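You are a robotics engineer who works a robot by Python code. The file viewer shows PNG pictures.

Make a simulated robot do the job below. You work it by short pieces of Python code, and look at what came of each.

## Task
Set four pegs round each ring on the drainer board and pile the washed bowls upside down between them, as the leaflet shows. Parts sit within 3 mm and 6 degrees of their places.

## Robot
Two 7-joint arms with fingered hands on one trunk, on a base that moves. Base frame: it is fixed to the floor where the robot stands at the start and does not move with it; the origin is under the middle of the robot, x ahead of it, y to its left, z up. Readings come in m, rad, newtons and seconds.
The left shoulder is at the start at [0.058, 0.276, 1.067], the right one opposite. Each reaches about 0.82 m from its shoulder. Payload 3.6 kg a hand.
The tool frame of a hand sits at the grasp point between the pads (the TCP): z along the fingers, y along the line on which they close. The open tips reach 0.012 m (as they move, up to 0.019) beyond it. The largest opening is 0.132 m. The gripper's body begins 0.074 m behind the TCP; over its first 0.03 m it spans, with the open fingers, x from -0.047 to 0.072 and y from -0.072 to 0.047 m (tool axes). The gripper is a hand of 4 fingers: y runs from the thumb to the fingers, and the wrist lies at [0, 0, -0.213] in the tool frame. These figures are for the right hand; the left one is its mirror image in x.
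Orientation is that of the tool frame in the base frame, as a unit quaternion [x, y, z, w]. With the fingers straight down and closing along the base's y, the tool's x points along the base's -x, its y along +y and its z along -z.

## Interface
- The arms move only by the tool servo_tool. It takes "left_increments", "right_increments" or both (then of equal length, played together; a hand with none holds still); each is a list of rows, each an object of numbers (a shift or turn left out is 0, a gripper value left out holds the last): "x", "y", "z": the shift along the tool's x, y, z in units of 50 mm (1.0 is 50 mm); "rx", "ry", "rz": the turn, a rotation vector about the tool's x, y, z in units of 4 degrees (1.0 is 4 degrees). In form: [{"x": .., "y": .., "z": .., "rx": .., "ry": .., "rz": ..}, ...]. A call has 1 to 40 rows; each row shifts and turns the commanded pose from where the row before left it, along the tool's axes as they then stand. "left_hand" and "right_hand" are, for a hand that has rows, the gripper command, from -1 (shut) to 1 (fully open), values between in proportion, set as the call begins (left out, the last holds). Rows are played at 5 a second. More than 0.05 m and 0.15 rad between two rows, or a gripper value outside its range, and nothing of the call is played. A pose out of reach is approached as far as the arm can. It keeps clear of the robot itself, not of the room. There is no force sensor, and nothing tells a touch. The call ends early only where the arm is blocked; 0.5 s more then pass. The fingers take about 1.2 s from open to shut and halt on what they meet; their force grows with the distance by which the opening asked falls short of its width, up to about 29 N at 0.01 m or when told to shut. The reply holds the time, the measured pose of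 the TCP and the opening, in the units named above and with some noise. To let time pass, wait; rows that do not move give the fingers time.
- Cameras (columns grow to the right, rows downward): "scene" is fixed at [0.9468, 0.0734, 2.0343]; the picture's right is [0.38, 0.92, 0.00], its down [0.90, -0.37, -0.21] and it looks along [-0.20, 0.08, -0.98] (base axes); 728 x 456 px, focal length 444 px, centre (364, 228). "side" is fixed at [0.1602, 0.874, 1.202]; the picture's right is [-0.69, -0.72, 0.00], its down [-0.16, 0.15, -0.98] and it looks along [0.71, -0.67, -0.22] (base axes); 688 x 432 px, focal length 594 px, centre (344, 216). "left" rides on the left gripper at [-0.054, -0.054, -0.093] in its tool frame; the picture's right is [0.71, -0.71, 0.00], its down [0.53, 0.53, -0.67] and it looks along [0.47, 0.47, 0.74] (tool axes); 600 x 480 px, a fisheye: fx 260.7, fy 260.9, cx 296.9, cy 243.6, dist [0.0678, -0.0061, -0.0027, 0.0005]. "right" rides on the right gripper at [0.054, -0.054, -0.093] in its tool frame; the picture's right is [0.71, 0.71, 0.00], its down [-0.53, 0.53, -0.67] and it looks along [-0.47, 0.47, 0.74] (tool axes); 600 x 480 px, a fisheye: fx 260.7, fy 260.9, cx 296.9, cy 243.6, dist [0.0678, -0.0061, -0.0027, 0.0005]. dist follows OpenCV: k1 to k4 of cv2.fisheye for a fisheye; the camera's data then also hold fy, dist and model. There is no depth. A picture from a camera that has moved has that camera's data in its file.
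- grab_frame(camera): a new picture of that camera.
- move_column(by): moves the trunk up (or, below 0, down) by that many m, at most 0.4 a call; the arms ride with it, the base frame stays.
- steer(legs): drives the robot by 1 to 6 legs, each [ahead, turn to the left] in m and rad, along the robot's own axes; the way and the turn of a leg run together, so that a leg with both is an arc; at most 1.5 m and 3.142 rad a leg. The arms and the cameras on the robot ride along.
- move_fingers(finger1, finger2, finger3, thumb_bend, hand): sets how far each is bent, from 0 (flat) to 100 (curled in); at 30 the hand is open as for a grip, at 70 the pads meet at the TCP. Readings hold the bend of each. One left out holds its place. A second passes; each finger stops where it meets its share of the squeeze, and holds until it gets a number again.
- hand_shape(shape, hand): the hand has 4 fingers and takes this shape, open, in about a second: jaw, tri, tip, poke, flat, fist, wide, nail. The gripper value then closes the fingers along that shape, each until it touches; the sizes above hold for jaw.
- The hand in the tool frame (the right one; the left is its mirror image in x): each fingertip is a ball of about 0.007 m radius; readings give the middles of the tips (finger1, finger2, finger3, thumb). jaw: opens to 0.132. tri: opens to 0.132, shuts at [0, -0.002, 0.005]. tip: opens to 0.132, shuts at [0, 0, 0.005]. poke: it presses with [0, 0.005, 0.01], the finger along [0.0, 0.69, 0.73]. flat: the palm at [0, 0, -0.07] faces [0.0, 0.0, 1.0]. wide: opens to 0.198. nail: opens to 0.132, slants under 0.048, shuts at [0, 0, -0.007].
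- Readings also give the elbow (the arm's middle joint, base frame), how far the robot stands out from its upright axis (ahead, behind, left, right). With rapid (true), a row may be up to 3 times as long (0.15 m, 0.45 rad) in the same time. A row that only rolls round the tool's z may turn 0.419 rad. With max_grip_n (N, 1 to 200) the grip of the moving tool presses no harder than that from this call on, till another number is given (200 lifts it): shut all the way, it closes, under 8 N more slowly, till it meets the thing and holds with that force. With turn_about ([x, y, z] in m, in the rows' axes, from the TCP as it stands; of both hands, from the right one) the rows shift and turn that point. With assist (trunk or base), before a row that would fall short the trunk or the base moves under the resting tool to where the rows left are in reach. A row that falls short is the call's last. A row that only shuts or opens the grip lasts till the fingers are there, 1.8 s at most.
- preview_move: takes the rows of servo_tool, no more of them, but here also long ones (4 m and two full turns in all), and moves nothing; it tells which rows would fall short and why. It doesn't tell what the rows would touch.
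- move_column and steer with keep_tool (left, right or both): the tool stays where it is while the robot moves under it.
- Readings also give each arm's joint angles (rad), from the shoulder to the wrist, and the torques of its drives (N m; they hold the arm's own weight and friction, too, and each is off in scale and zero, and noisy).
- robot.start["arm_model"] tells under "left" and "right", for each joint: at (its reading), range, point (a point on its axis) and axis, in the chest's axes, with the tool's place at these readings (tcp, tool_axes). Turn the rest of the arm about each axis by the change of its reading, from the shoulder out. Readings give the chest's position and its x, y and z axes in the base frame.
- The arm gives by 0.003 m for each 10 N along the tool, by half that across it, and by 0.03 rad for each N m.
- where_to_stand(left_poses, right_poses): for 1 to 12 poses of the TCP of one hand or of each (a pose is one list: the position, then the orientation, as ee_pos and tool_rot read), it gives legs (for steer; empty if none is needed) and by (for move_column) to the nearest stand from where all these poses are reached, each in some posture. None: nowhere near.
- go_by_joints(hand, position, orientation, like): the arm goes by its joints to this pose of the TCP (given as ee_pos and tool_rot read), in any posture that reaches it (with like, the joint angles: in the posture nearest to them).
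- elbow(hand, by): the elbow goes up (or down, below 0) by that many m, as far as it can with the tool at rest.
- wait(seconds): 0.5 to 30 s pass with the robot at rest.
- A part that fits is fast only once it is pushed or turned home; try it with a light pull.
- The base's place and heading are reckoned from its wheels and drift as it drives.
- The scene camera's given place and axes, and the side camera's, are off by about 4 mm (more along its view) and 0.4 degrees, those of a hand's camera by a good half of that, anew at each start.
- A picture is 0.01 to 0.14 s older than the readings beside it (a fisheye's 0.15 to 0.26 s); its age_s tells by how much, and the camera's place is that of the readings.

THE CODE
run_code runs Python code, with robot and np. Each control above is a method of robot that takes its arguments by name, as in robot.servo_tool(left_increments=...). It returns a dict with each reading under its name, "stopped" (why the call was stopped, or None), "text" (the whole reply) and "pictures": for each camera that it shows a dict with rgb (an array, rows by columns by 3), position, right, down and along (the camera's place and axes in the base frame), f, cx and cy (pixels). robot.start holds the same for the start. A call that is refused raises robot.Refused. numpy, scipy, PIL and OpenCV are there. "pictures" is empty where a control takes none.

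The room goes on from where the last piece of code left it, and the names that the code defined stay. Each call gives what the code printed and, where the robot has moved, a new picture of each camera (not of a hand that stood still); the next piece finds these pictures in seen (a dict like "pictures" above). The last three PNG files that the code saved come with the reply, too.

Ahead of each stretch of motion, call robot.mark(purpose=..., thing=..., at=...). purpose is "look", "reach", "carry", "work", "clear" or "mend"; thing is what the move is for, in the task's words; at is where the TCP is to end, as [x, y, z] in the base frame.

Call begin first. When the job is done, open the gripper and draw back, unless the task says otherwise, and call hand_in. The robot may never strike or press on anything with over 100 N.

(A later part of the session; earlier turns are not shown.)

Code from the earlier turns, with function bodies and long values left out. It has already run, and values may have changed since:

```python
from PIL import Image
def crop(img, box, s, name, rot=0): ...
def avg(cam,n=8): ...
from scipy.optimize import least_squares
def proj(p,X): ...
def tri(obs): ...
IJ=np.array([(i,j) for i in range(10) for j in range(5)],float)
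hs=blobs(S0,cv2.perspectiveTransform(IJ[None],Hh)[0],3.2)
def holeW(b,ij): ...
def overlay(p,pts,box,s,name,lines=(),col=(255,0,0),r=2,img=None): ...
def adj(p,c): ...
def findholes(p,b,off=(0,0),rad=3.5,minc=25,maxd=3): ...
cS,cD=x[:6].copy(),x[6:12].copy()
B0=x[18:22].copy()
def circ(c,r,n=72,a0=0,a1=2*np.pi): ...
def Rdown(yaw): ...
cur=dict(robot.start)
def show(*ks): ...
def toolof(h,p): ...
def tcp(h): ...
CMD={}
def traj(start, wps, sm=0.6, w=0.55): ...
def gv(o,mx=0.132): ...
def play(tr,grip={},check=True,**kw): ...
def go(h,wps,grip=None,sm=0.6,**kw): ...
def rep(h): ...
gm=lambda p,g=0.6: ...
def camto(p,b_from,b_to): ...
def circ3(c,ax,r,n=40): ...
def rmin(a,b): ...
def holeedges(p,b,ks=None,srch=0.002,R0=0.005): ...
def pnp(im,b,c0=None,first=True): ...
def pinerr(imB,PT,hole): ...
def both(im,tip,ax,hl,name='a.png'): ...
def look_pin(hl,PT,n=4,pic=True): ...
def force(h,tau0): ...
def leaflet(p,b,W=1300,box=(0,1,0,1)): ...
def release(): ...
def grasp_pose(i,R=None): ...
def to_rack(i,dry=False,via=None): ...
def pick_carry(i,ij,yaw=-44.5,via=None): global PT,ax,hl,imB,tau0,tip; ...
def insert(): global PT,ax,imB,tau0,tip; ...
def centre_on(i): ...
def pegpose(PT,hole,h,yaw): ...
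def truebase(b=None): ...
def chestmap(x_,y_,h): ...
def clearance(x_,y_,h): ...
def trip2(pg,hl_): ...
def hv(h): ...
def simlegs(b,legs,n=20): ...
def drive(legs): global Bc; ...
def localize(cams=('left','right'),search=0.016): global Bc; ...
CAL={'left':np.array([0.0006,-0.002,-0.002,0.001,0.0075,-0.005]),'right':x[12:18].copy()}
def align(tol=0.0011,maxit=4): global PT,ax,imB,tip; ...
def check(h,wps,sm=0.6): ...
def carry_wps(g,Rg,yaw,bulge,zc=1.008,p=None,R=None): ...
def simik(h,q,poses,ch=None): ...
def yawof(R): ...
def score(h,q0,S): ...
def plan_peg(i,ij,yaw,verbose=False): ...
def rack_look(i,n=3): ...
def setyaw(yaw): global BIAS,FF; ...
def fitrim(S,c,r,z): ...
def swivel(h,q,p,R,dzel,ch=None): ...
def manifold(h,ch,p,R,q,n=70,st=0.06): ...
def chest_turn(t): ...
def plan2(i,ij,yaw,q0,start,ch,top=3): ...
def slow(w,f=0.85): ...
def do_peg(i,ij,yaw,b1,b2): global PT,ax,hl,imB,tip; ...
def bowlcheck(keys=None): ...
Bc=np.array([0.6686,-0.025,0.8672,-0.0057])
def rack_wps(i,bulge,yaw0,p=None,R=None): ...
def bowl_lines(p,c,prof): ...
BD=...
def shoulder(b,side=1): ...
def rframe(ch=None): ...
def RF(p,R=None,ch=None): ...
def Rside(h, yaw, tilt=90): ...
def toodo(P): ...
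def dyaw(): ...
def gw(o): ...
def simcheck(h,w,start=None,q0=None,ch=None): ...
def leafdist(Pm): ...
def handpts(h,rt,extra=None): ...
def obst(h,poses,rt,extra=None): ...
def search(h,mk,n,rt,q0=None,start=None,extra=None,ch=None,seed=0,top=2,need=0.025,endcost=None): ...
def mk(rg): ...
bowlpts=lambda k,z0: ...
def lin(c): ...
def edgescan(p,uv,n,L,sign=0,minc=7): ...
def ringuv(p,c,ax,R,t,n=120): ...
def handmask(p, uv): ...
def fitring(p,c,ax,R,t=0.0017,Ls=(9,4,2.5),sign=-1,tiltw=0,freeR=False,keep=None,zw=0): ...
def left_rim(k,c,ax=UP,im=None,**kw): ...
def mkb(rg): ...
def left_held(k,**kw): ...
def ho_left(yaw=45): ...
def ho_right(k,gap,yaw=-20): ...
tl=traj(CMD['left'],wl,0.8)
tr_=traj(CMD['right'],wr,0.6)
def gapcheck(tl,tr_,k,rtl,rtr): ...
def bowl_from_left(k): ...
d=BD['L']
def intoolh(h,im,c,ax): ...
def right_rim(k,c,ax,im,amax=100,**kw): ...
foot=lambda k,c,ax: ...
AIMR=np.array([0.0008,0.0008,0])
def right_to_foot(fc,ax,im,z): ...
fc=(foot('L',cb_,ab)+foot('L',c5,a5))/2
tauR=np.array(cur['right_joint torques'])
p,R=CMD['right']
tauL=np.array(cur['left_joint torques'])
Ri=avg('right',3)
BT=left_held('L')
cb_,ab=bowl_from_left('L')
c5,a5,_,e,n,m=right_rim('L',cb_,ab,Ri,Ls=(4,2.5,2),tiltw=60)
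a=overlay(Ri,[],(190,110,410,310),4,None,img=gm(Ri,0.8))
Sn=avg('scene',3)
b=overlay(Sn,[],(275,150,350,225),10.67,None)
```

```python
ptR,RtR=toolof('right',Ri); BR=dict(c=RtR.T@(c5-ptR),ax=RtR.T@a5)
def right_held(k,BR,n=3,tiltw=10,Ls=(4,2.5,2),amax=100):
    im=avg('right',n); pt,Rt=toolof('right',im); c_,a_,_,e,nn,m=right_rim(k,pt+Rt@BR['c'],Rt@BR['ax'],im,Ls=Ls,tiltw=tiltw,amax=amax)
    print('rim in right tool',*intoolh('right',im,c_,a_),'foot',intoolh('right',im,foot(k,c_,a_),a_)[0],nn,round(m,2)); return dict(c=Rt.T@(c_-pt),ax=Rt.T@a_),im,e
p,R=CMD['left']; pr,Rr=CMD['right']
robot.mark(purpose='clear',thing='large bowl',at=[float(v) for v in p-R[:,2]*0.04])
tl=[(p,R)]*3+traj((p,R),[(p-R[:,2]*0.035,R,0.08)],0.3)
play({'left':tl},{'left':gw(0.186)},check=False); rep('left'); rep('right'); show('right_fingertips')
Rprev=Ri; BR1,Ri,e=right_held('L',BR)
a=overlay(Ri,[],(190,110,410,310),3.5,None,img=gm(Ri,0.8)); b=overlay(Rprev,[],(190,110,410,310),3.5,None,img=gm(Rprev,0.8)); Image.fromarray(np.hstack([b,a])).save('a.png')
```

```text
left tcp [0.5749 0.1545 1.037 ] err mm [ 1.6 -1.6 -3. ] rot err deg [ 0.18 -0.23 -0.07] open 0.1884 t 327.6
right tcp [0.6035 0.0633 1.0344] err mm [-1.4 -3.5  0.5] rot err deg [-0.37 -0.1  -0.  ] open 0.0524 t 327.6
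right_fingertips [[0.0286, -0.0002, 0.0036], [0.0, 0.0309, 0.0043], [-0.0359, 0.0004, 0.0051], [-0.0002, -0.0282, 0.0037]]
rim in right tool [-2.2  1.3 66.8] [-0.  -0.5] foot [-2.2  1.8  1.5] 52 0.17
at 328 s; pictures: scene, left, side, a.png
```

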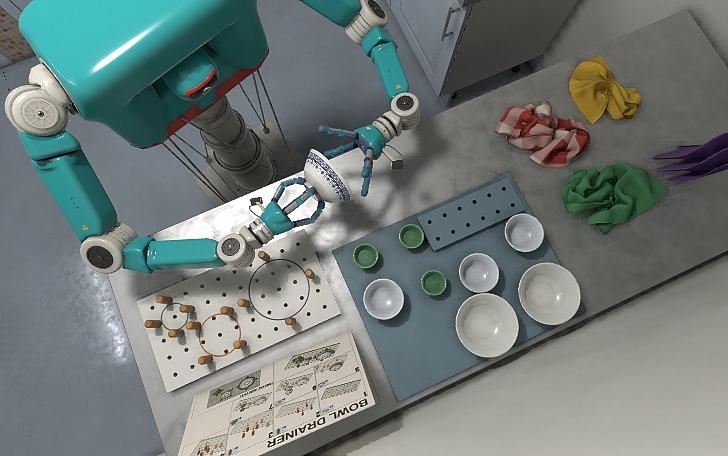

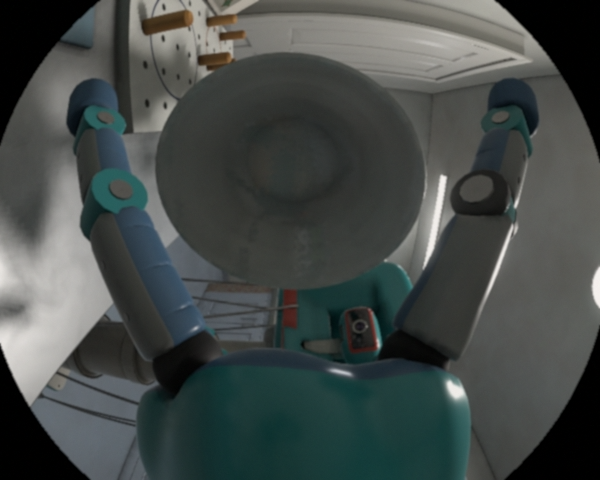

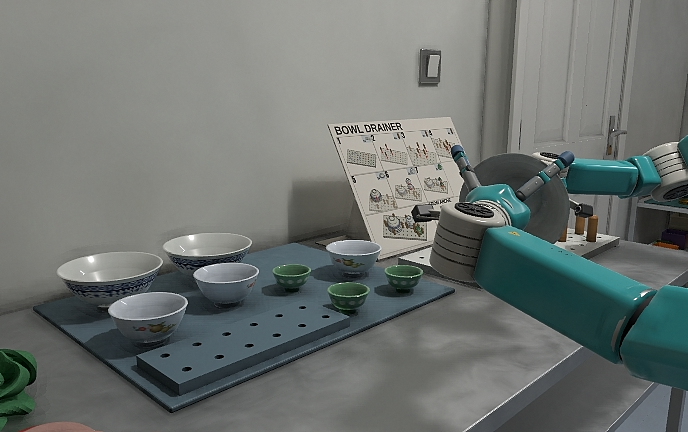

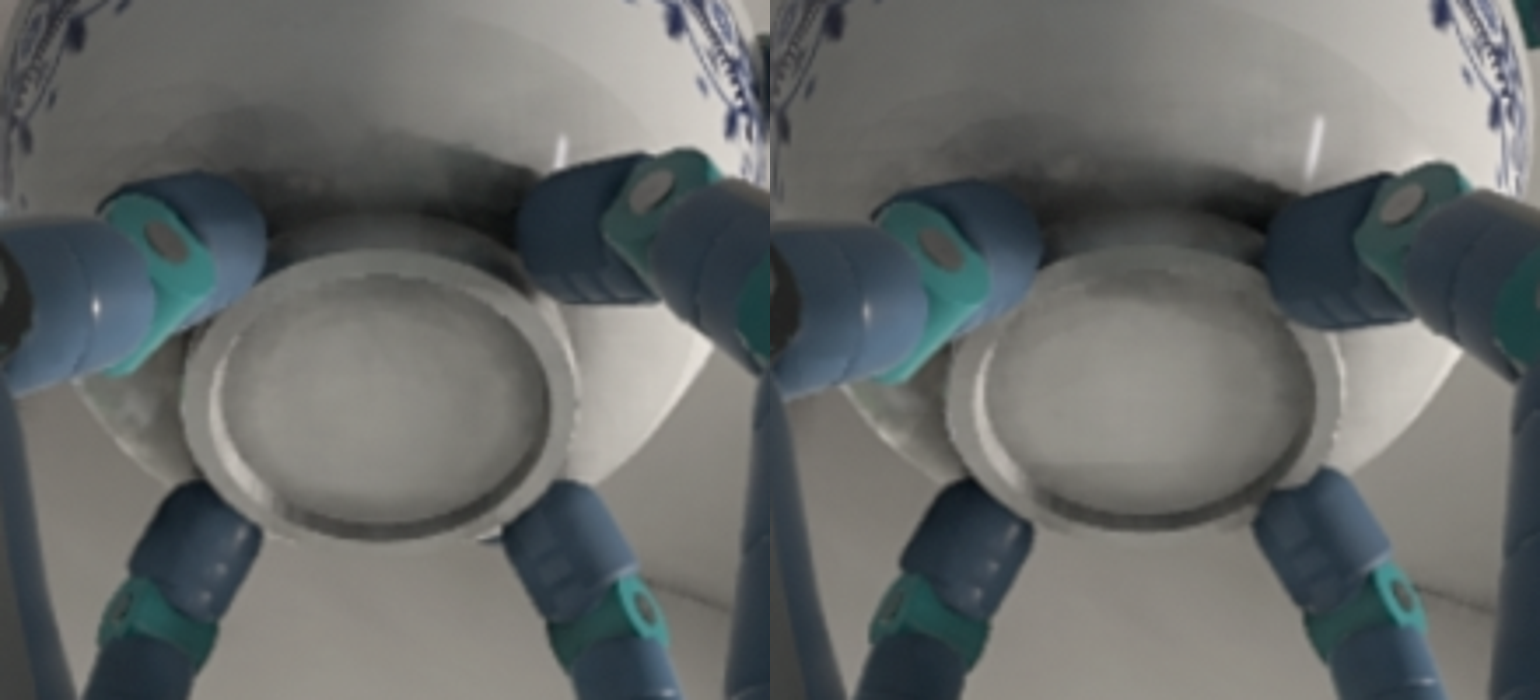

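```python
Li=avg('left',4); ptR,RtR=toolof('right',Ri)
c6,a6,_,e6,n,m=fitring(Li,ptR+RtR@BR1['c'],RtR@BR1['ax'],0.0767,sign=0,Ls=(7,3,2)); print('rim via left',*intoolh('right',Ri,c6,a6),'foot',intoolh('right',Ri,foot('L',c6,a6),a6)[0],n,m)
def footfit(im,c,ax,r,Ls=(3,2,1.5)):
    return fitring(im,c,ax,r,t=1e-5,sign=0,Ls=Ls,tiltw=100)
for nm,i_,dz in (('before',Rprev,0.003),('after',Ri,0.005)):
    pt,Rt=toolof('right',i_); cf,af,_,ef,n,m=footfit(i_,pt+Rt@[-0.001,0.0015,dz],-Rt[:,2],0.0222); print(nm,'inner ring',*intoolh('right',i_,cf,af),n,m)
a=overlay(Ri,ef,(220,140,380,300),5,None,img=gm(Ri,0.8),lines=[proj(Ri,circ3(cf,af,0.0268))],r=1)
Sn=avg('scene',4); b=overlay(Sn,[],(275,160,340,225),12.31,None); Image.fromarray(np.hstack([a[:798],b[:798]])).save('a.png')
show('right_bend','right_opening')
```

```text
rim via left [-0.4 -0.5 66.8] [-0.5 -0.8] foot [0.2 0.4 1.5] 67 0.35575904990025664
before inner ring [ 1.6 -0.3 -1. ] [-0.  0.] 104 0.15183349246946282
after inner ring [0.7 0.4 2.2] [ 0. -0.] 70 0.26619893422585594
right_bend [58.0, 56.0, 52.0, 54.0]
right_opening 0.0524
at 328 s; pictures: a.png
```

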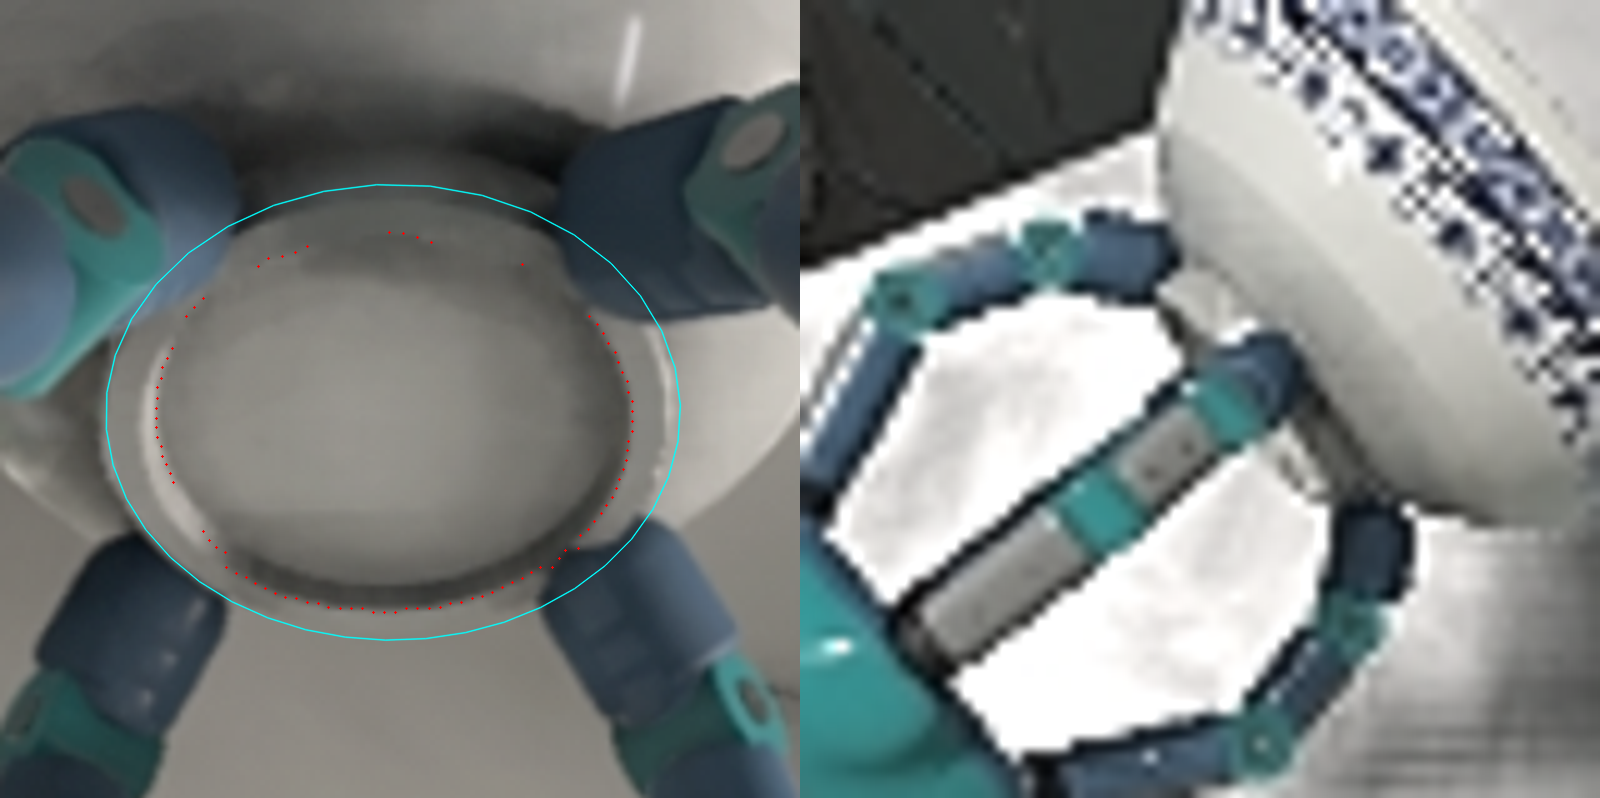

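```python
RING={'L':(2,2),'M':(6,3),'G':(8,1)}
def bowlpose(BR,centre,yaw):
    # tool pose with the bowl's rim level and its middle at centre
    R=Rdown(np.radians(yaw))@rmin(BR['ax'],np.array([0,0,1.])); return np.array(centre)-R@BR['c'],R
BR=dict(c=(BR1['c']+RtR.T@(c6-ptR))/2,ax=(BR1['ax']+RtR.T@a6)/2)
hl=holeW(Bc,RING['L'])[0]; g,Rg=bowlpose(BR,hl+[0,0,0.0575+0.016],0.0); print(g)
p,R=CMD['right']
wr=[(*RF([0.48,-0.05,1.075],Rside('right',-20,55)),0.12),(g+[-0.03,0.02,0.035],Rg,0.14),(g,Rg,0.07)]
wl=[(*RF([0.45,0.22,1.07],Rside('left',45,65)),0.18),(*RF([0.45,0.29,1.08],Rdown(np.radians(50))),0.18)]
simcheck('right',wr); simcheck('left',wl); tr_=traj(CMD['right'],wr,0.8); tl=traj(CMD['left'],wl,0.6)
def lowest(tr_,k,BR): return np.round([ (p+circ([BR['c'][0],BR['c'][1],BR['c'][2]+0.002],BD[k]['R'],24)@R.T)[:,2].min() for p,R in tr_],3)
print(lowest(tr_,'L',BR))
robot.mark(purpose='carry',thing='large bowl',at=[float(hl[0]),float(hl[1]),0.936])
play({'left':tl,'right':tr_}); rep('right'); show('right_fingertips')
BR2,Ri,e=right_held('L',BR)
imB,n,e_=pnp(Ri,Bc); print(n,e_); pt,Rt=toolof('right',imB); cb_,ab=pt+Rt@BR2['c'],Rt@BR2['ax']; print('rim-ring mm',((cb_-hl)*1e3).round(1),'tilt',np.degrees(ab[:2]).round(1))
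overlay(imB,np.r_[e,proj(imB,holeW(Bc,IJ))],(50,0,550,360),2.6,'a.png',lines=[proj(imB,circ3(cb_,ab,d['R'],90))])
```

```text
[ 0.7554 -0.1119  1.0075]
right margin 0.55 step 0.12 err 0.000 [ 1.57  0.73 -1.53  1.27  1.77 -1.37 -0.44] elbow min z 1.03
left margin 0.23 step 0.09 err 0.000 [ 1.21  1.12 -0.89  1.81 -1.54  1.78  0.24] elbow min z 1.01
[0.956 0.956 0.957 0.958 0.961 0.965 0.968 0.969 0.967 0.964 0.962 0.962 0.963 0.965 0.967 0.969 0.965 0.957 0.948 0.941 0.938 0.938]
right tcp [ 0.754  -0.1153  1.0112] err mm [-1.4 -3.4  3.7] rot err deg [ 0.11  0.36 -0.05] open 0.0291 t 332.3
right_fingertips [[0.0221, 0.0005, 0.0053], [0.0002, 0.0214, 0.006], [-0.0219, -0.0001, 0.0051], [-0.0003, -0.0222, 0.0064]]
rim in right tool [-3.5  1.1 60.1] [-0.1 -0.8] foot [-3.4  2.  -5.2] 17 0.53
18 0.08103644148344138
rim-ring mm [-0.1 -6.2 83.7] tilt [-0.4 -0.1]
at 332 s; pictures: scene, right, left, side, a.png
```

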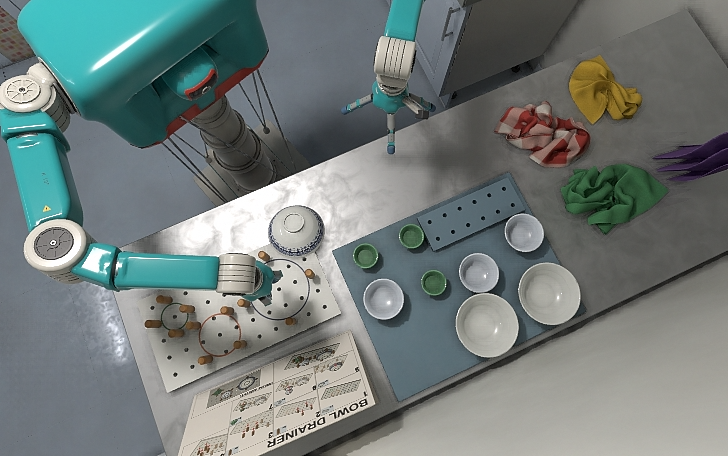

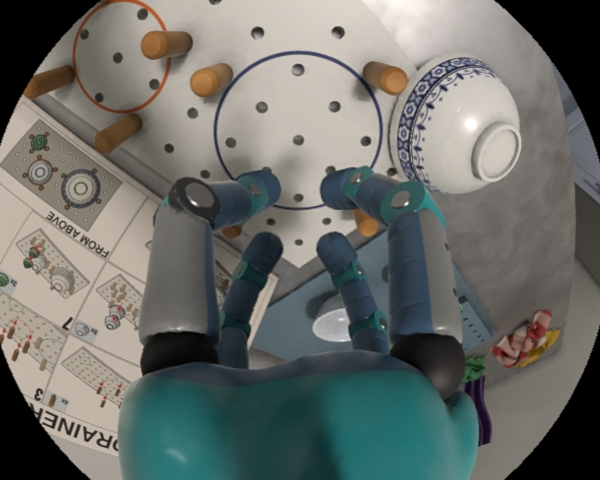

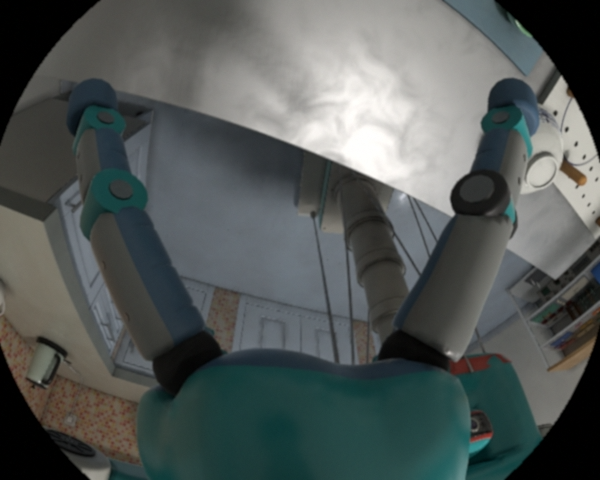

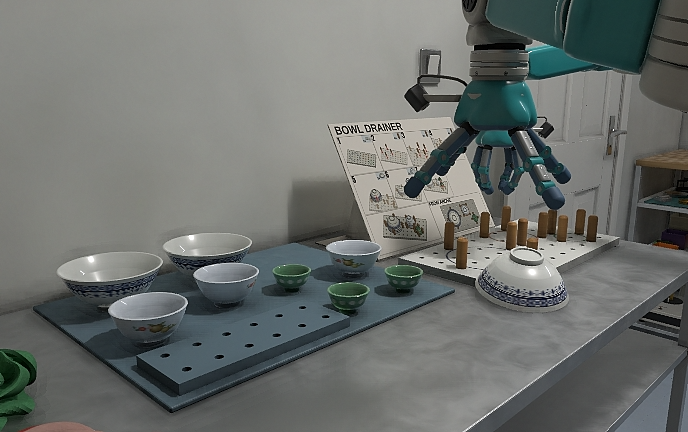

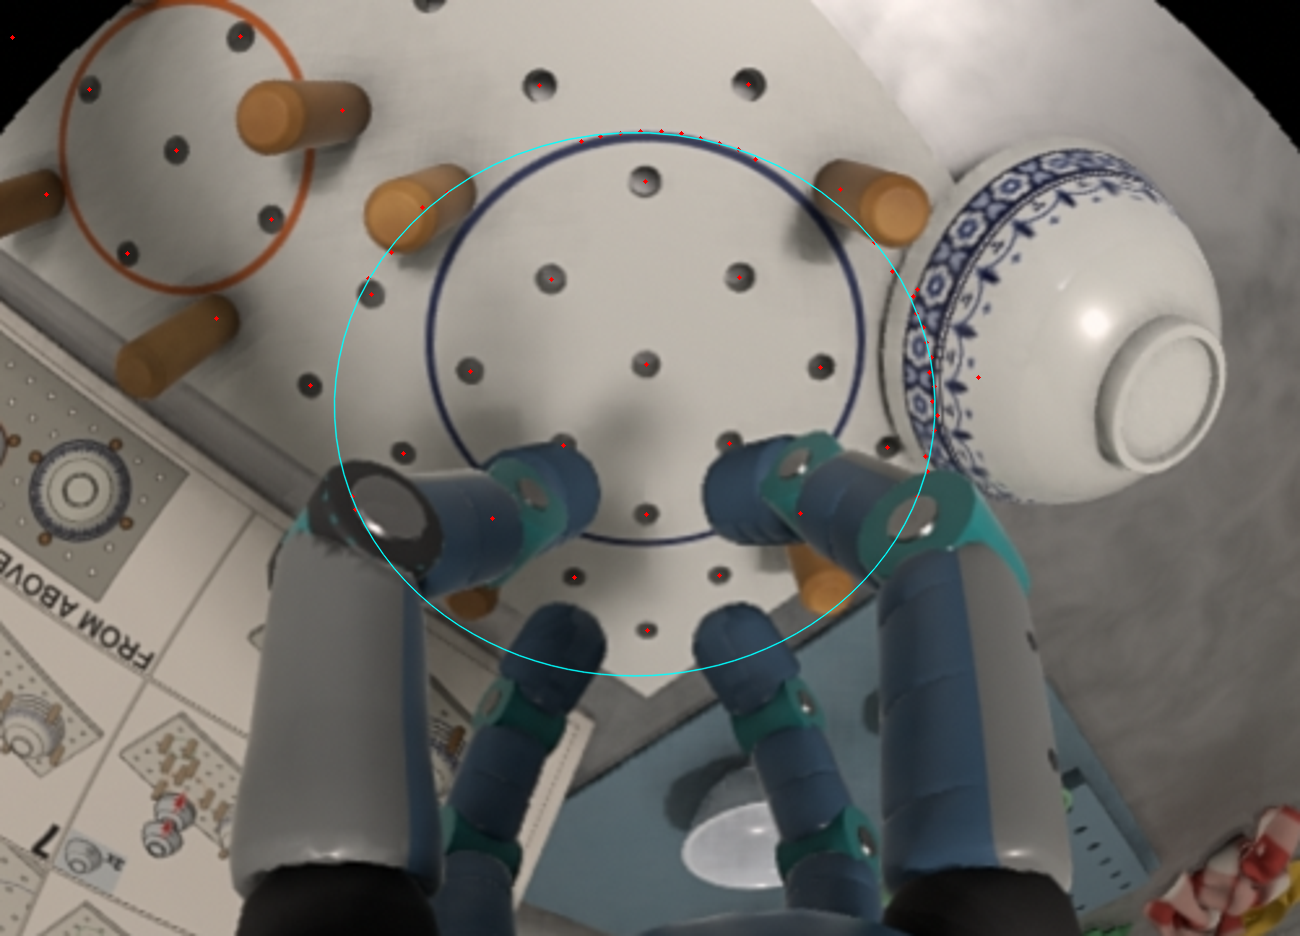

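```python
robot.mark(purpose='mend',thing='base clear of the table shelf',at=[0.735,-0.12,1.01])
DPA=0.035
def simlegs(b,legs,n=20):
    o=b[:2].copy(); h=b[2]; ey=0; mc=1
    for a,t in legs:
        for k in range(n):
            o=o+a/n*hv(h+t/n/2); h+=t/n; ey=(ey-DPA*t/n)*np.exp(-abs(a)/n/0.4); q=o+ey*hv(h+np.pi/2); mc=min(mc,clearance(q[0],q[1],h))
    return np.r_[q,h],mc
drive([[-0.02,0.0]]); tb=localize(('right',),search=0.012)
Ri=avg('right',4); imB,n,e_=pnp(Ri,Bc,CAL['right']); print(n,e_)
Sn=camto(adj(avg('scene',4),cS),B0,Bc); Dn=camto(adj(avg('side',4),cD),B0,Bc)
k_,u_=findholes(adj(avg('scene',2),cS),B0,rad=3.2); print('board moved px',len(k_),np.median(u_-hs[k_],0))
print('foot',tri([(Sn,(293.5,222.5)),(Dn,(525.5,256))]))
a=overlay(Sn,[],(255,190,340,270),8,None); b=overlay(Dn,[],(465,235,575,320),7.53,None); Image.fromarray(np.hstack([a[:638],b[:638]])).save('a.png')
```

```text
expected [ 0.1686 -0.1178  0.3528] min clearance 0.001 odometry [ 0.1689 -0.1187  0.3534]
right [ 0.6665 -0.016   0.8682  0.0093] 15 0.36
base [ 0.1678 -0.1163  0.34  ] 19.5 clearance 0.022
17 0.07687184849204788
Traceback (most recent call last):
  File "code89", line 13, in <module>
    k_,u_=findholes(adj(avg('scene',2),cS),B0,rad=3.2); print('board moved px',len(k_),np.median(u_-hs[k_],0))
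          ~~~~~~~~~^^^^^^^^^^^^^^^^^^^^^^^^^^^^^^^^^^^
  File "code9", line 11, in findholes
    q=blobs(p,[(u,v)],rad)[0]
      ~~~~~^^^^^^^^^^^^^^^
  File "code4", line 11, in blobs
    x0,y0=int(u)-7,int(v)-7
          ~~~^^^
ValueError: cannot convert float NaN to integer
at 334 s; pictures: scene, right, left, side
```

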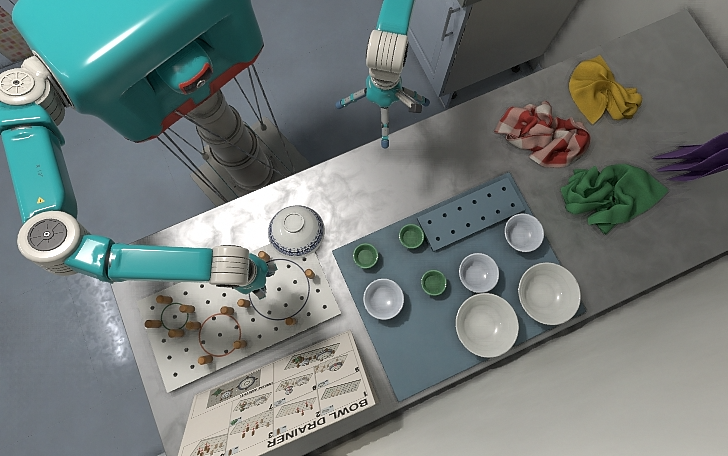

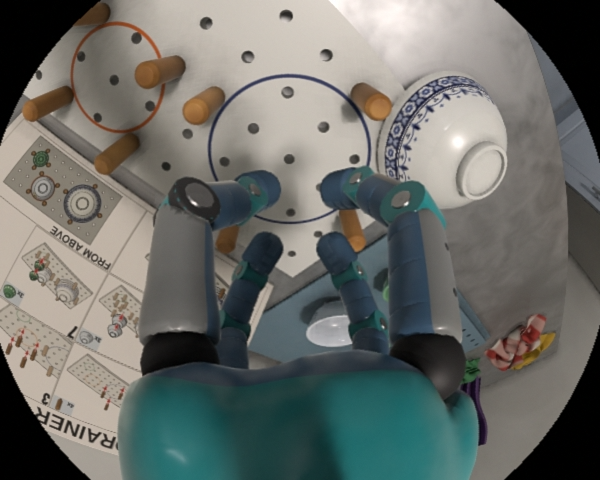

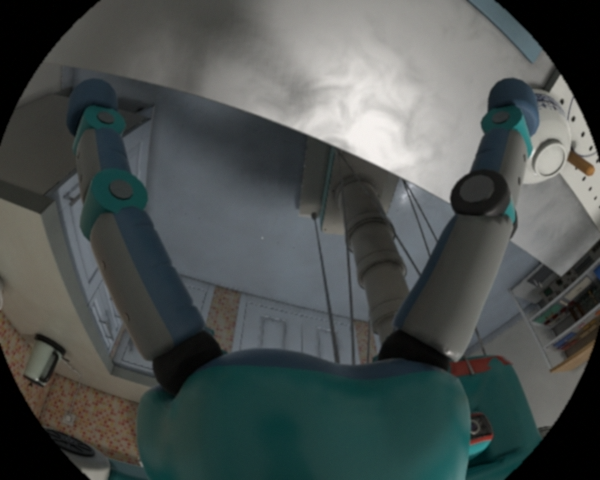

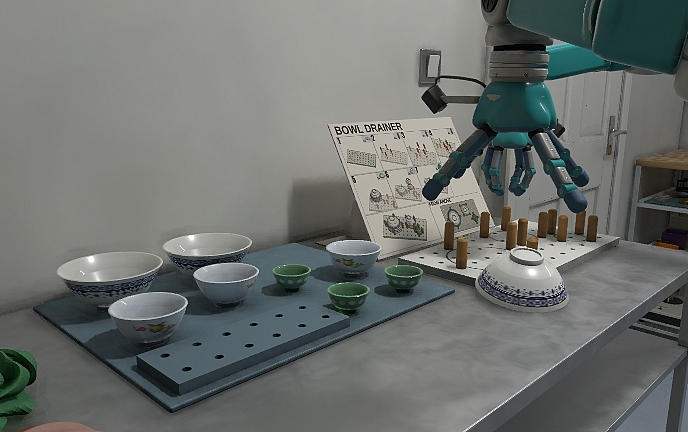

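```python
from PIL import Image
Ri=avg('right',4); Li=avg('left',3); S_=avg('scene',6); D_=avg('side',6)
Image.fromarray(np.clip(Ri['rgb'],0,255).astype(np.uint8)).resize((1200,960),Image.LANCZOS).save('r.png')
Image.fromarray(np.clip(S_['rgb'],0,255).astype(np.uint8)).resize((1456,912),Image.LANCZOS).save('s.png')
Image.fromarray(np.clip(D_['rgb'],0,255).astype(np.uint8)).resize((1376,864),Image.LANCZOS).save('d.png')
print(cur['text'])
```

```text
clock: 333.7
left_ee_pos: [0.4943, 0.3014, 1.0787]
left_tool_rot: [-0.562, 0.827, -0.001, 0.002]
left_opening: 0.1884
left_shape: wide
left_bend: [0.0, 0.0, 0.0, 4.0]
left_fingertips: [[-0.0989, -0.0002, -0.0115], [0.0001, 0.0982, -0.0108], [0.101, -0.0003, -0.0134], [0.0, -0.0994, -0.0141]]
left_joint angles: [1.21, 1.112, -0.888, 1.817, -1.548, 1.777, 0.248]
left_joint torques: [12.25, 5.28, 6.18, -0.37, 0.0, 0.07, -0.04]
left_elbow: [0.2473, 0.442, 1.2309]
right_ee_pos: [0.7354, -0.1194, 1.0106]
right_tool_rot: [0.001, 1.0, 0.007, -0.006]
right_opening: 0.0291
right_shape: jaw
right_bend: [61.0, 61.0, 61.0, 61.0]
right_fingertips: [[0.0221, 0.0005, 0.0053], [0.0002, 0.0214, 0.006], [-0.0219, -0.0001, 0.0051], [-0.0003, -0.0222, 0.0064]]
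right_joint angles: [1.571, 0.742, -1.518, 1.276, 1.765, -1.384, -0.431]
right_joint torques: [19.99, 3.6, 5.2, -0.48, 0.18, -0.02, 0.0]
right_elbow: [0.5901, -0.3702, 1.2699]
trunk travel left (down, up): [-0.498, 0.178]
robot x, y, heading: [0.15, -0.1131, 0.32]
stands out: [0.609, 0.258, 0.57, 0.453]
chest position: [0.1558, -0.1145, 1.2213]
chest axes: [[0.9497, 0.3128, -0.0123], [-0.3128, 0.9498, 0.0], [0.0117, 0.0039, 0.9999]]
at 334 s; pictures: r.png, s.png, d.png
```

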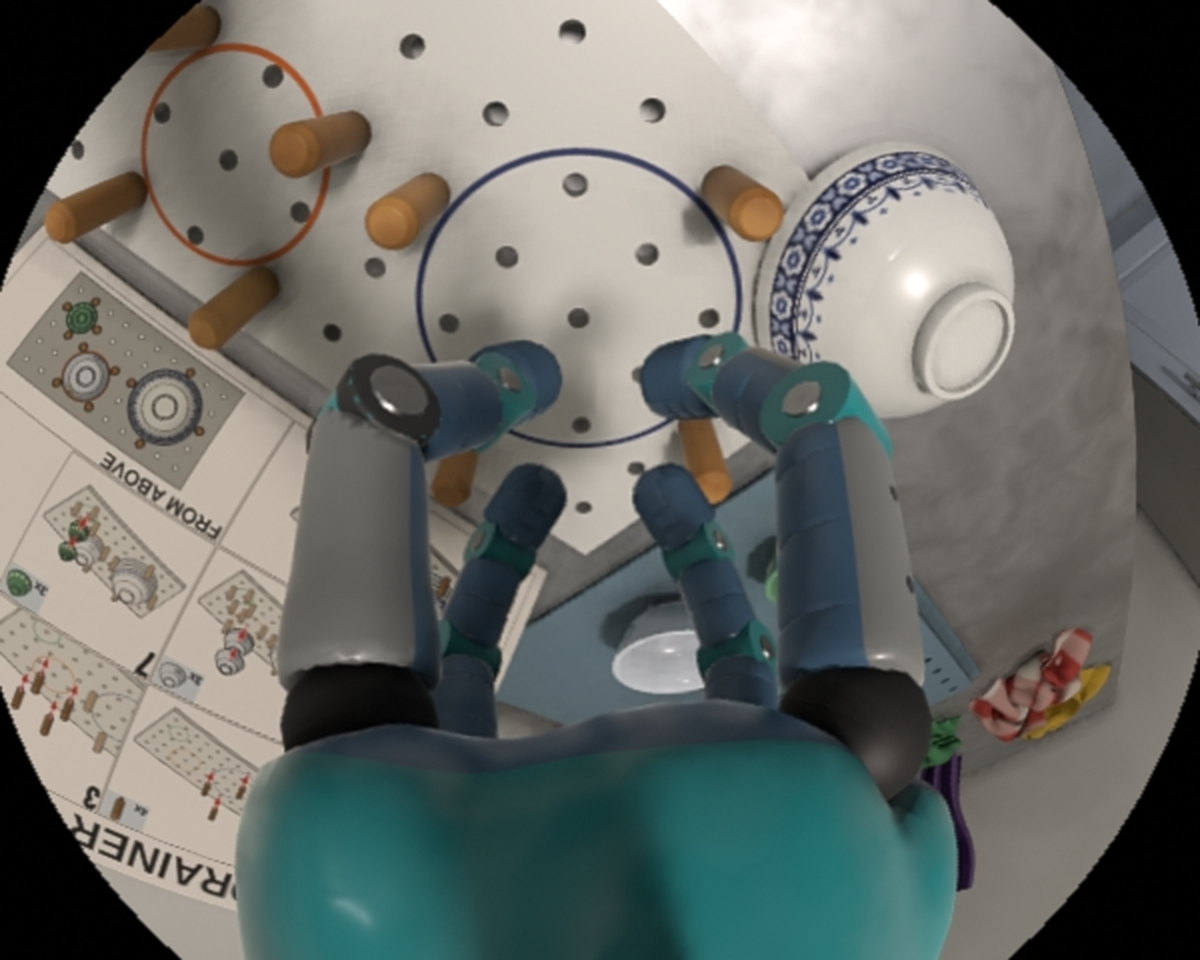

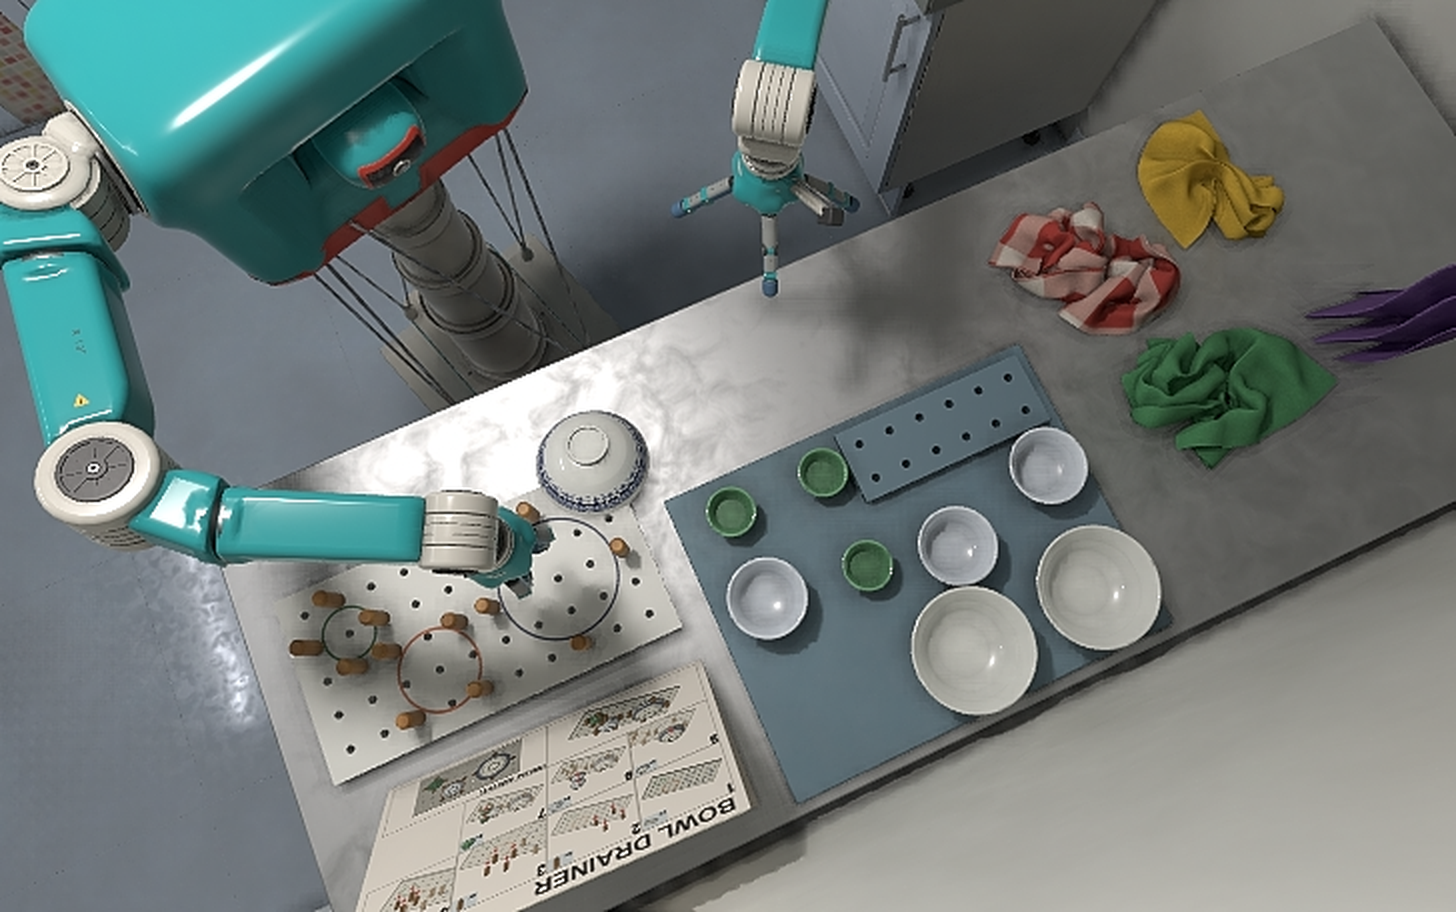

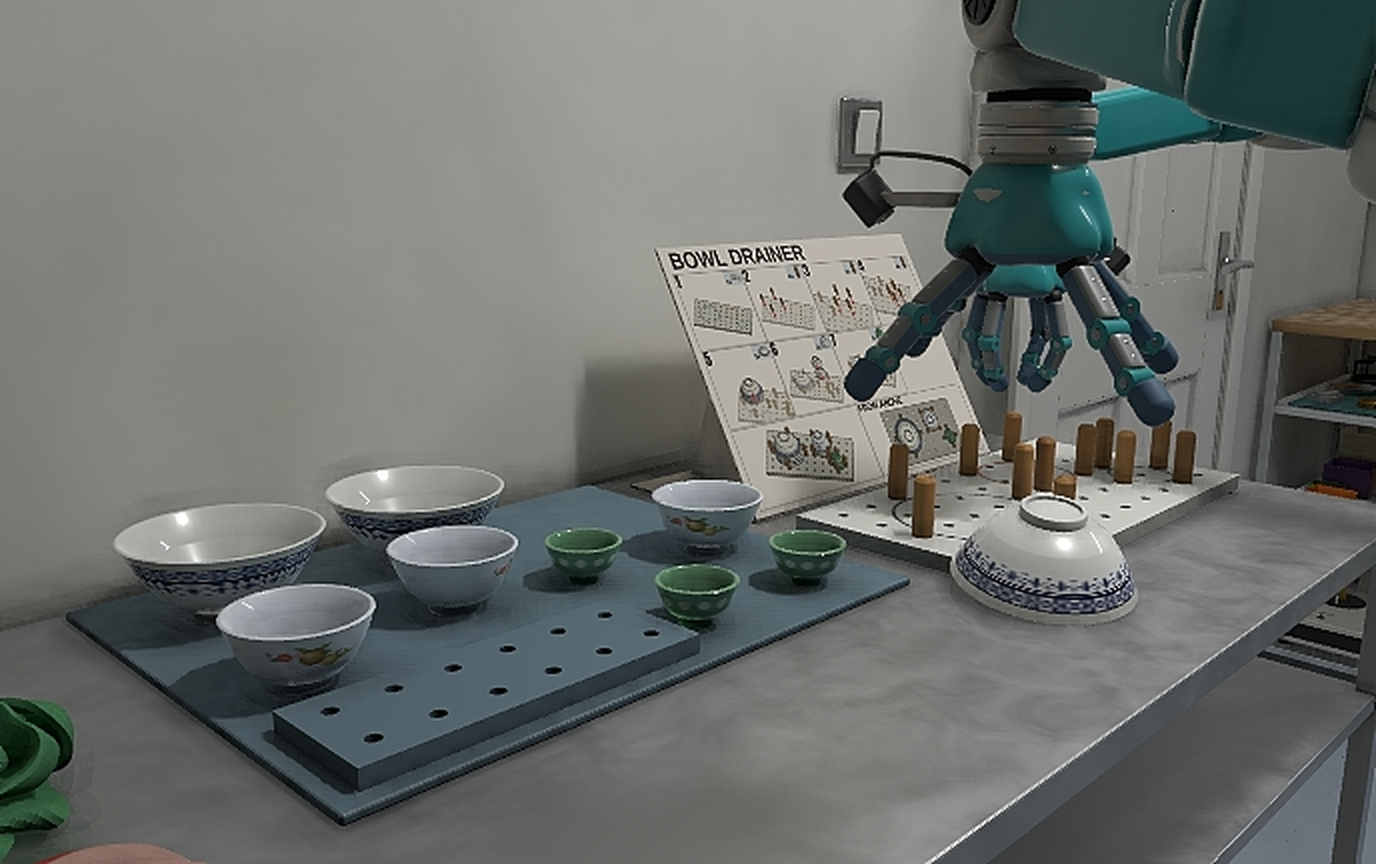

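```python
Ra=adj(Ri,CAL['right'])
k,u,r_=holeedges(Ra,Bc); print(len(k),k)
b=Bc.copy()
for it in range(2):
    k,u,r_=holeedges(Ra,b)
    s=least_squares(lambda v:np.r_[(proj(Ra,holeW(v,IJ[k]))-u).ravel()],b,loss='cauchy',f_scale=0.3,x_scale=0.001); b=s.x
    print(b,len(k),np.sqrt(np.mean(s.fun**2)))
print(Bc)
Bc=b.copy()
print('truebase',truebase())
Sn=camto(adj(S_,cS),B0,Bc); Dn=camto(adj(D_,cD),B0,Bc)
u8=lambda a:np.clip(a,0,255).astype(np.uint8)
H=holeW(Bc,IJ)
overlay(Sn,proj(Sn,H),(120,190,360,400),5,'s.png',img=u8(Sn['rgb']))
fc=tri([Sn,Dn],[(293.5,222.5),(525.5,256)]) if True else None
print(fc)
```

```text
16 [ 3  4  6  8 11 12 15 16 17 18 20 21 23 24 26 33]
[ 0.6669 -0.0159  0.8674  0.0093] 16 0.10117214798608588
[ 0.6669 -0.0159  0.8674  0.0094] 17 0.09962841240657996
[ 0.6665 -0.016   0.8672  0.0093]
truebase [ 0.1674 -0.1164  0.3399]
Traceback (most recent call last):
  File "code93", line 16, in <module>
    fc=tri([Sn,Dn],[(293.5,222.5),(525.5,256)]) if True else None
       ~~~^^^^^^^^^^^^^^^^^^^^^^^^^^^^^^^^^^^^^
TypeError: tri() takes 1 positional argument but 2 were given
at 334 s; pictures: s.png
```

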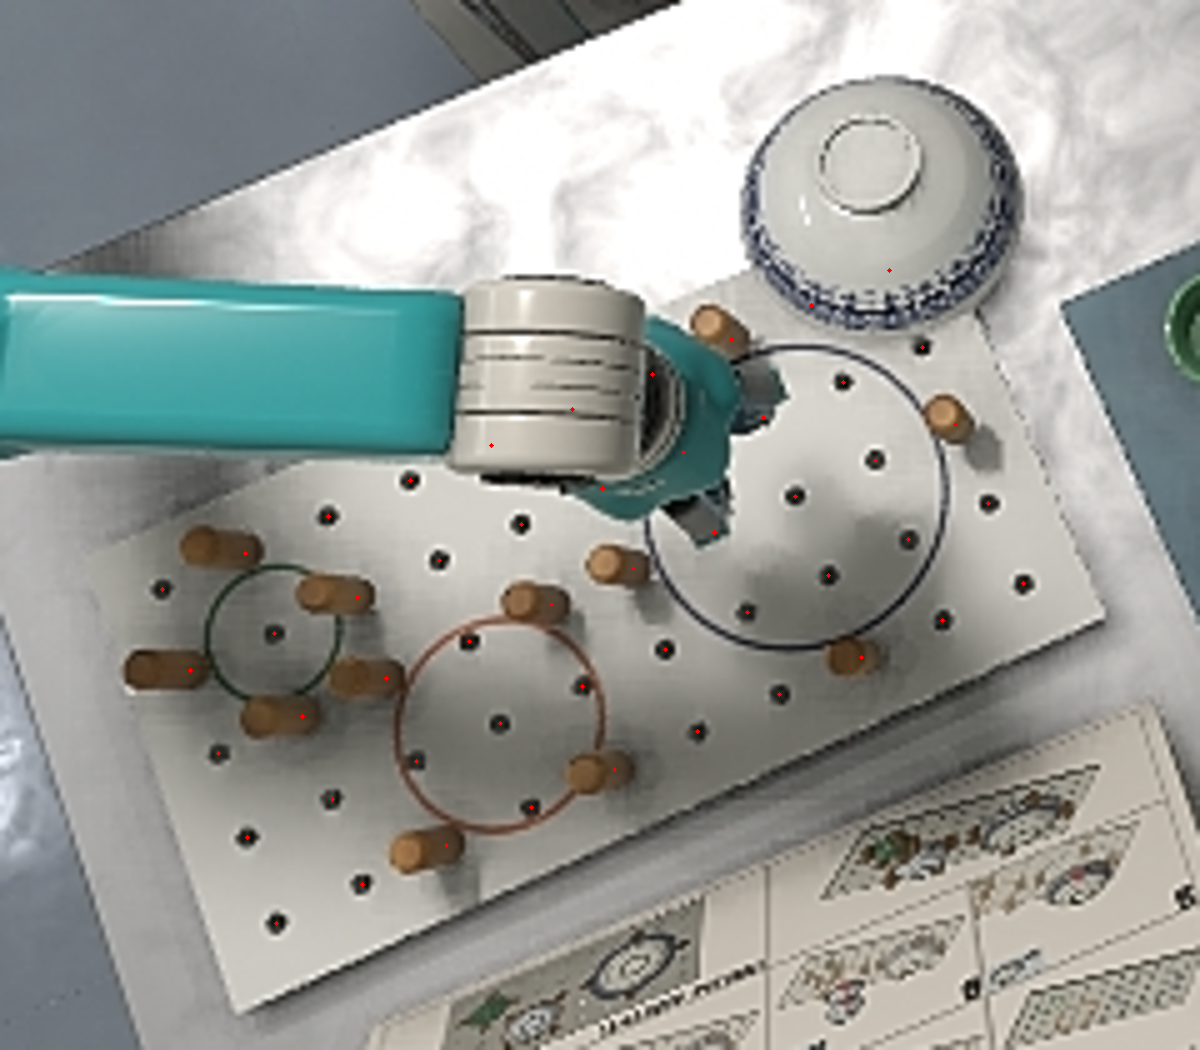

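```python
fc=tri([(Sn,(294,222.8)),(Dn,(527,255.5)),(Ra,(483,170))]); print(fc)
crop(u8(Ri['rgb']),(360,55,530,225),6,'r.png'); crop(u8(D_['rgb']),(465,235,580,320),10,'d.png')
```

```text
(array([ 0.6228, -0.0018,  0.9219]), [array([-0.5, -0.3]), array([-0.2,  0.4]), array([-0.5,  1.3])])
at 334 s; pictures: r.png, d.png
```

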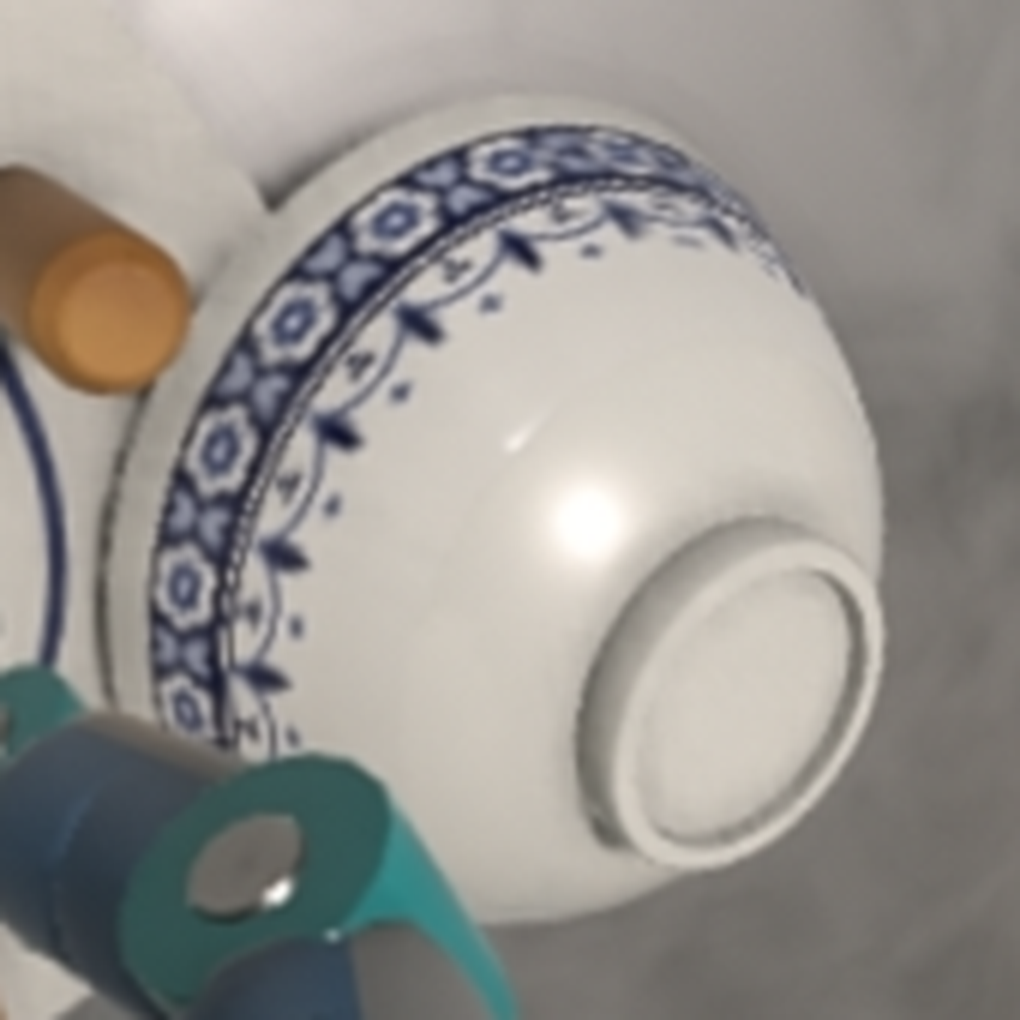

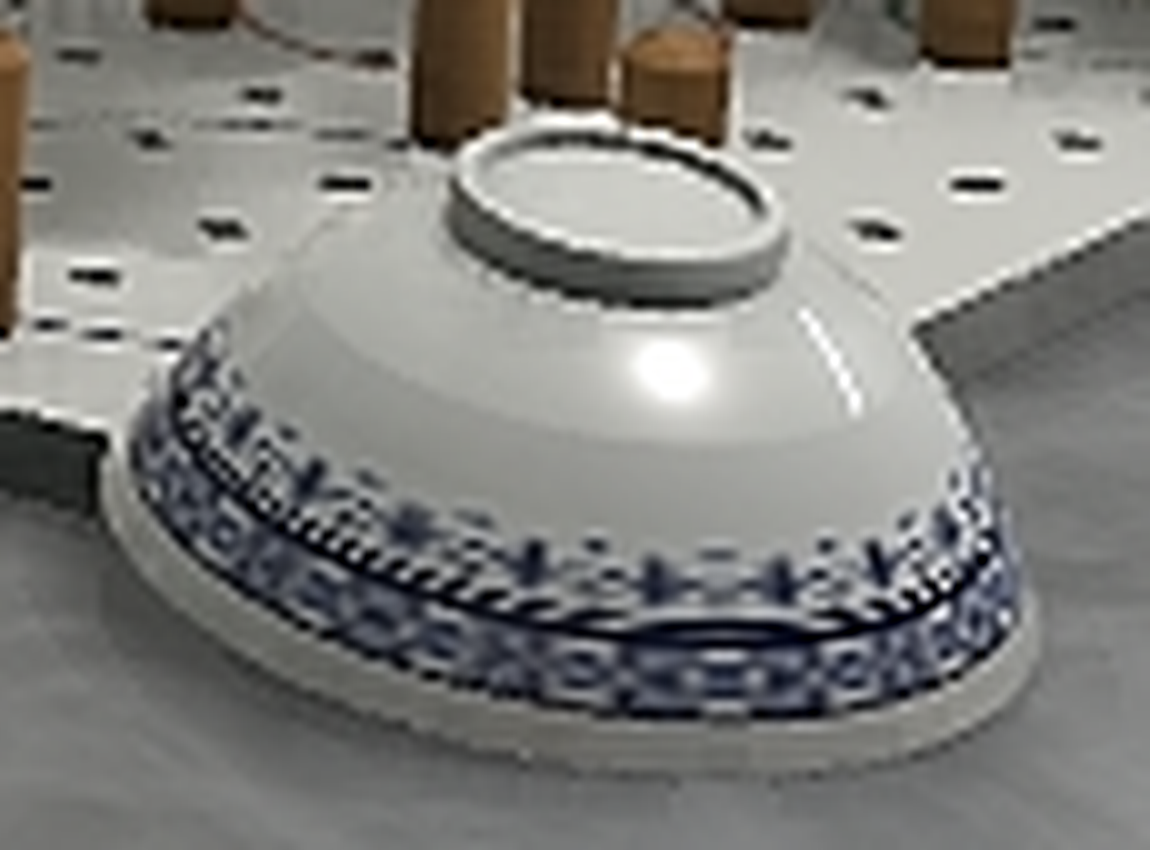

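```python
cr=lambda P,o,s: np.array(P,float)/s+np.array(o)
obsR={'fo':[(800,535),(740,553),(680,600),(635,670),(615,750),(618,810),(650,855),(700,868),(770,840),(840,770),(878,690),(884,630),(860,565)],
'fb':[(750,518),(690,535),(630,590),(590,660),(575,740),(585,810)],
'band':[(560,126),(480,145),(400,185),(320,250),(250,330),(190,430),(160,530),(148,620),(152,700),(650,140)],
'rim':[(540,93),(450,105),(350,150),(280,205),(120,450),(105,560),(108,660)]}
obsD={'fo':[(455,180),(500,228),(580,255),(660,265),(740,258),(785,225),(770,180),(700,135),(600,112),(510,122)],
'fb':[(445,215),(490,262),(570,295),(660,308),(740,298),(780,265)],
'band':[(130,440),(170,520),(260,595),(400,668),(560,708),(720,718),(860,705),(960,670),(1010,620)],
'rim':[(100,470),(150,570),(260,655),(400,722),(560,765),(720,778),(870,765),(980,725),(1040,650)]}
obsS={'fo':[(870,115),(820,165),(868,212),(921,160),(835,130),(905,197)],'rim':[(885,73),(742,205),(885,335),(1028,205),(985,108),(783,112),(985,303)]}
OB=[(Ra,{k:cr(v,(360,55),6) for k,v in obsR.items()}),(Dn,{k:cr(v,(465,235),10) for k,v in obsD.items()}),(Sn,{k:cr(v,(120,190),5) for k,v in obsS.items()})]
def rings(v):
    ax=np.array([v[3],v[4],1]); ax/=np.linalg.norm(ax); c=v[:3]
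    return ax,{'rim':(c,v[5]),'band':(c+ax*v[6],v[7]),'fb':(c+ax*v[8],v[9]),'fo':(c+ax*v[10],v[9])}
def res(v):
    ax,Rg=rings(v); o=[]
    for p,ob in OB:
        for k,P in ob.items():
            uv=proj(p,circ3(Rg[k][0],ax,Rg[k][1],1500)); o.append(np.linalg.norm(P[:,None]-uv[None],axis=2).min(1))
    return np.concatenate(o)
v0=np.array([0.635,0.0,0.866,-0.16,0,0.076,0.008,0.072,0.056,0.027,0.062])
s=least_squares(res,v0,x_scale=[.001]*3+[.02]*2+[.001]*6,diff_step=None,loss='soft_l1',f_scale=0.5); vL=s.x; print(vL.round(4),np.sqrt(np.mean(s.fun**2)))
axL,Rg=rings(vL); print(axL,np.degrees(np.arccos(axL[2])),Rg['fo'])
overlay(Ra,[],(360,55,530,225),6,'r.png',lines=[proj(Ra,circ3(c,axL,r,100)) for c,r in Rg.values()],img=u8(Ri['rgb']))
overlay(Dn,[],(465,235,580,320),10,'d.png',lines=[proj(Dn,circ3(c,axL,r,100)) for c,r in Rg.values()],img=u8(D_['rgb']));
```

```text
[ 0.631  -0.0063  0.8615 -0.1362  0.0817  0.0772  0.0081  0.0727  0.0563  0.0271  0.0647] 0.5681751954928252
[-0.1345  0.0807  0.9876] 9.024427999887763 (array([ 0.6223, -0.0011,  0.9255]), np.float64(0.027122653674753576))
at 334 s; pictures: r.png, d.png
```

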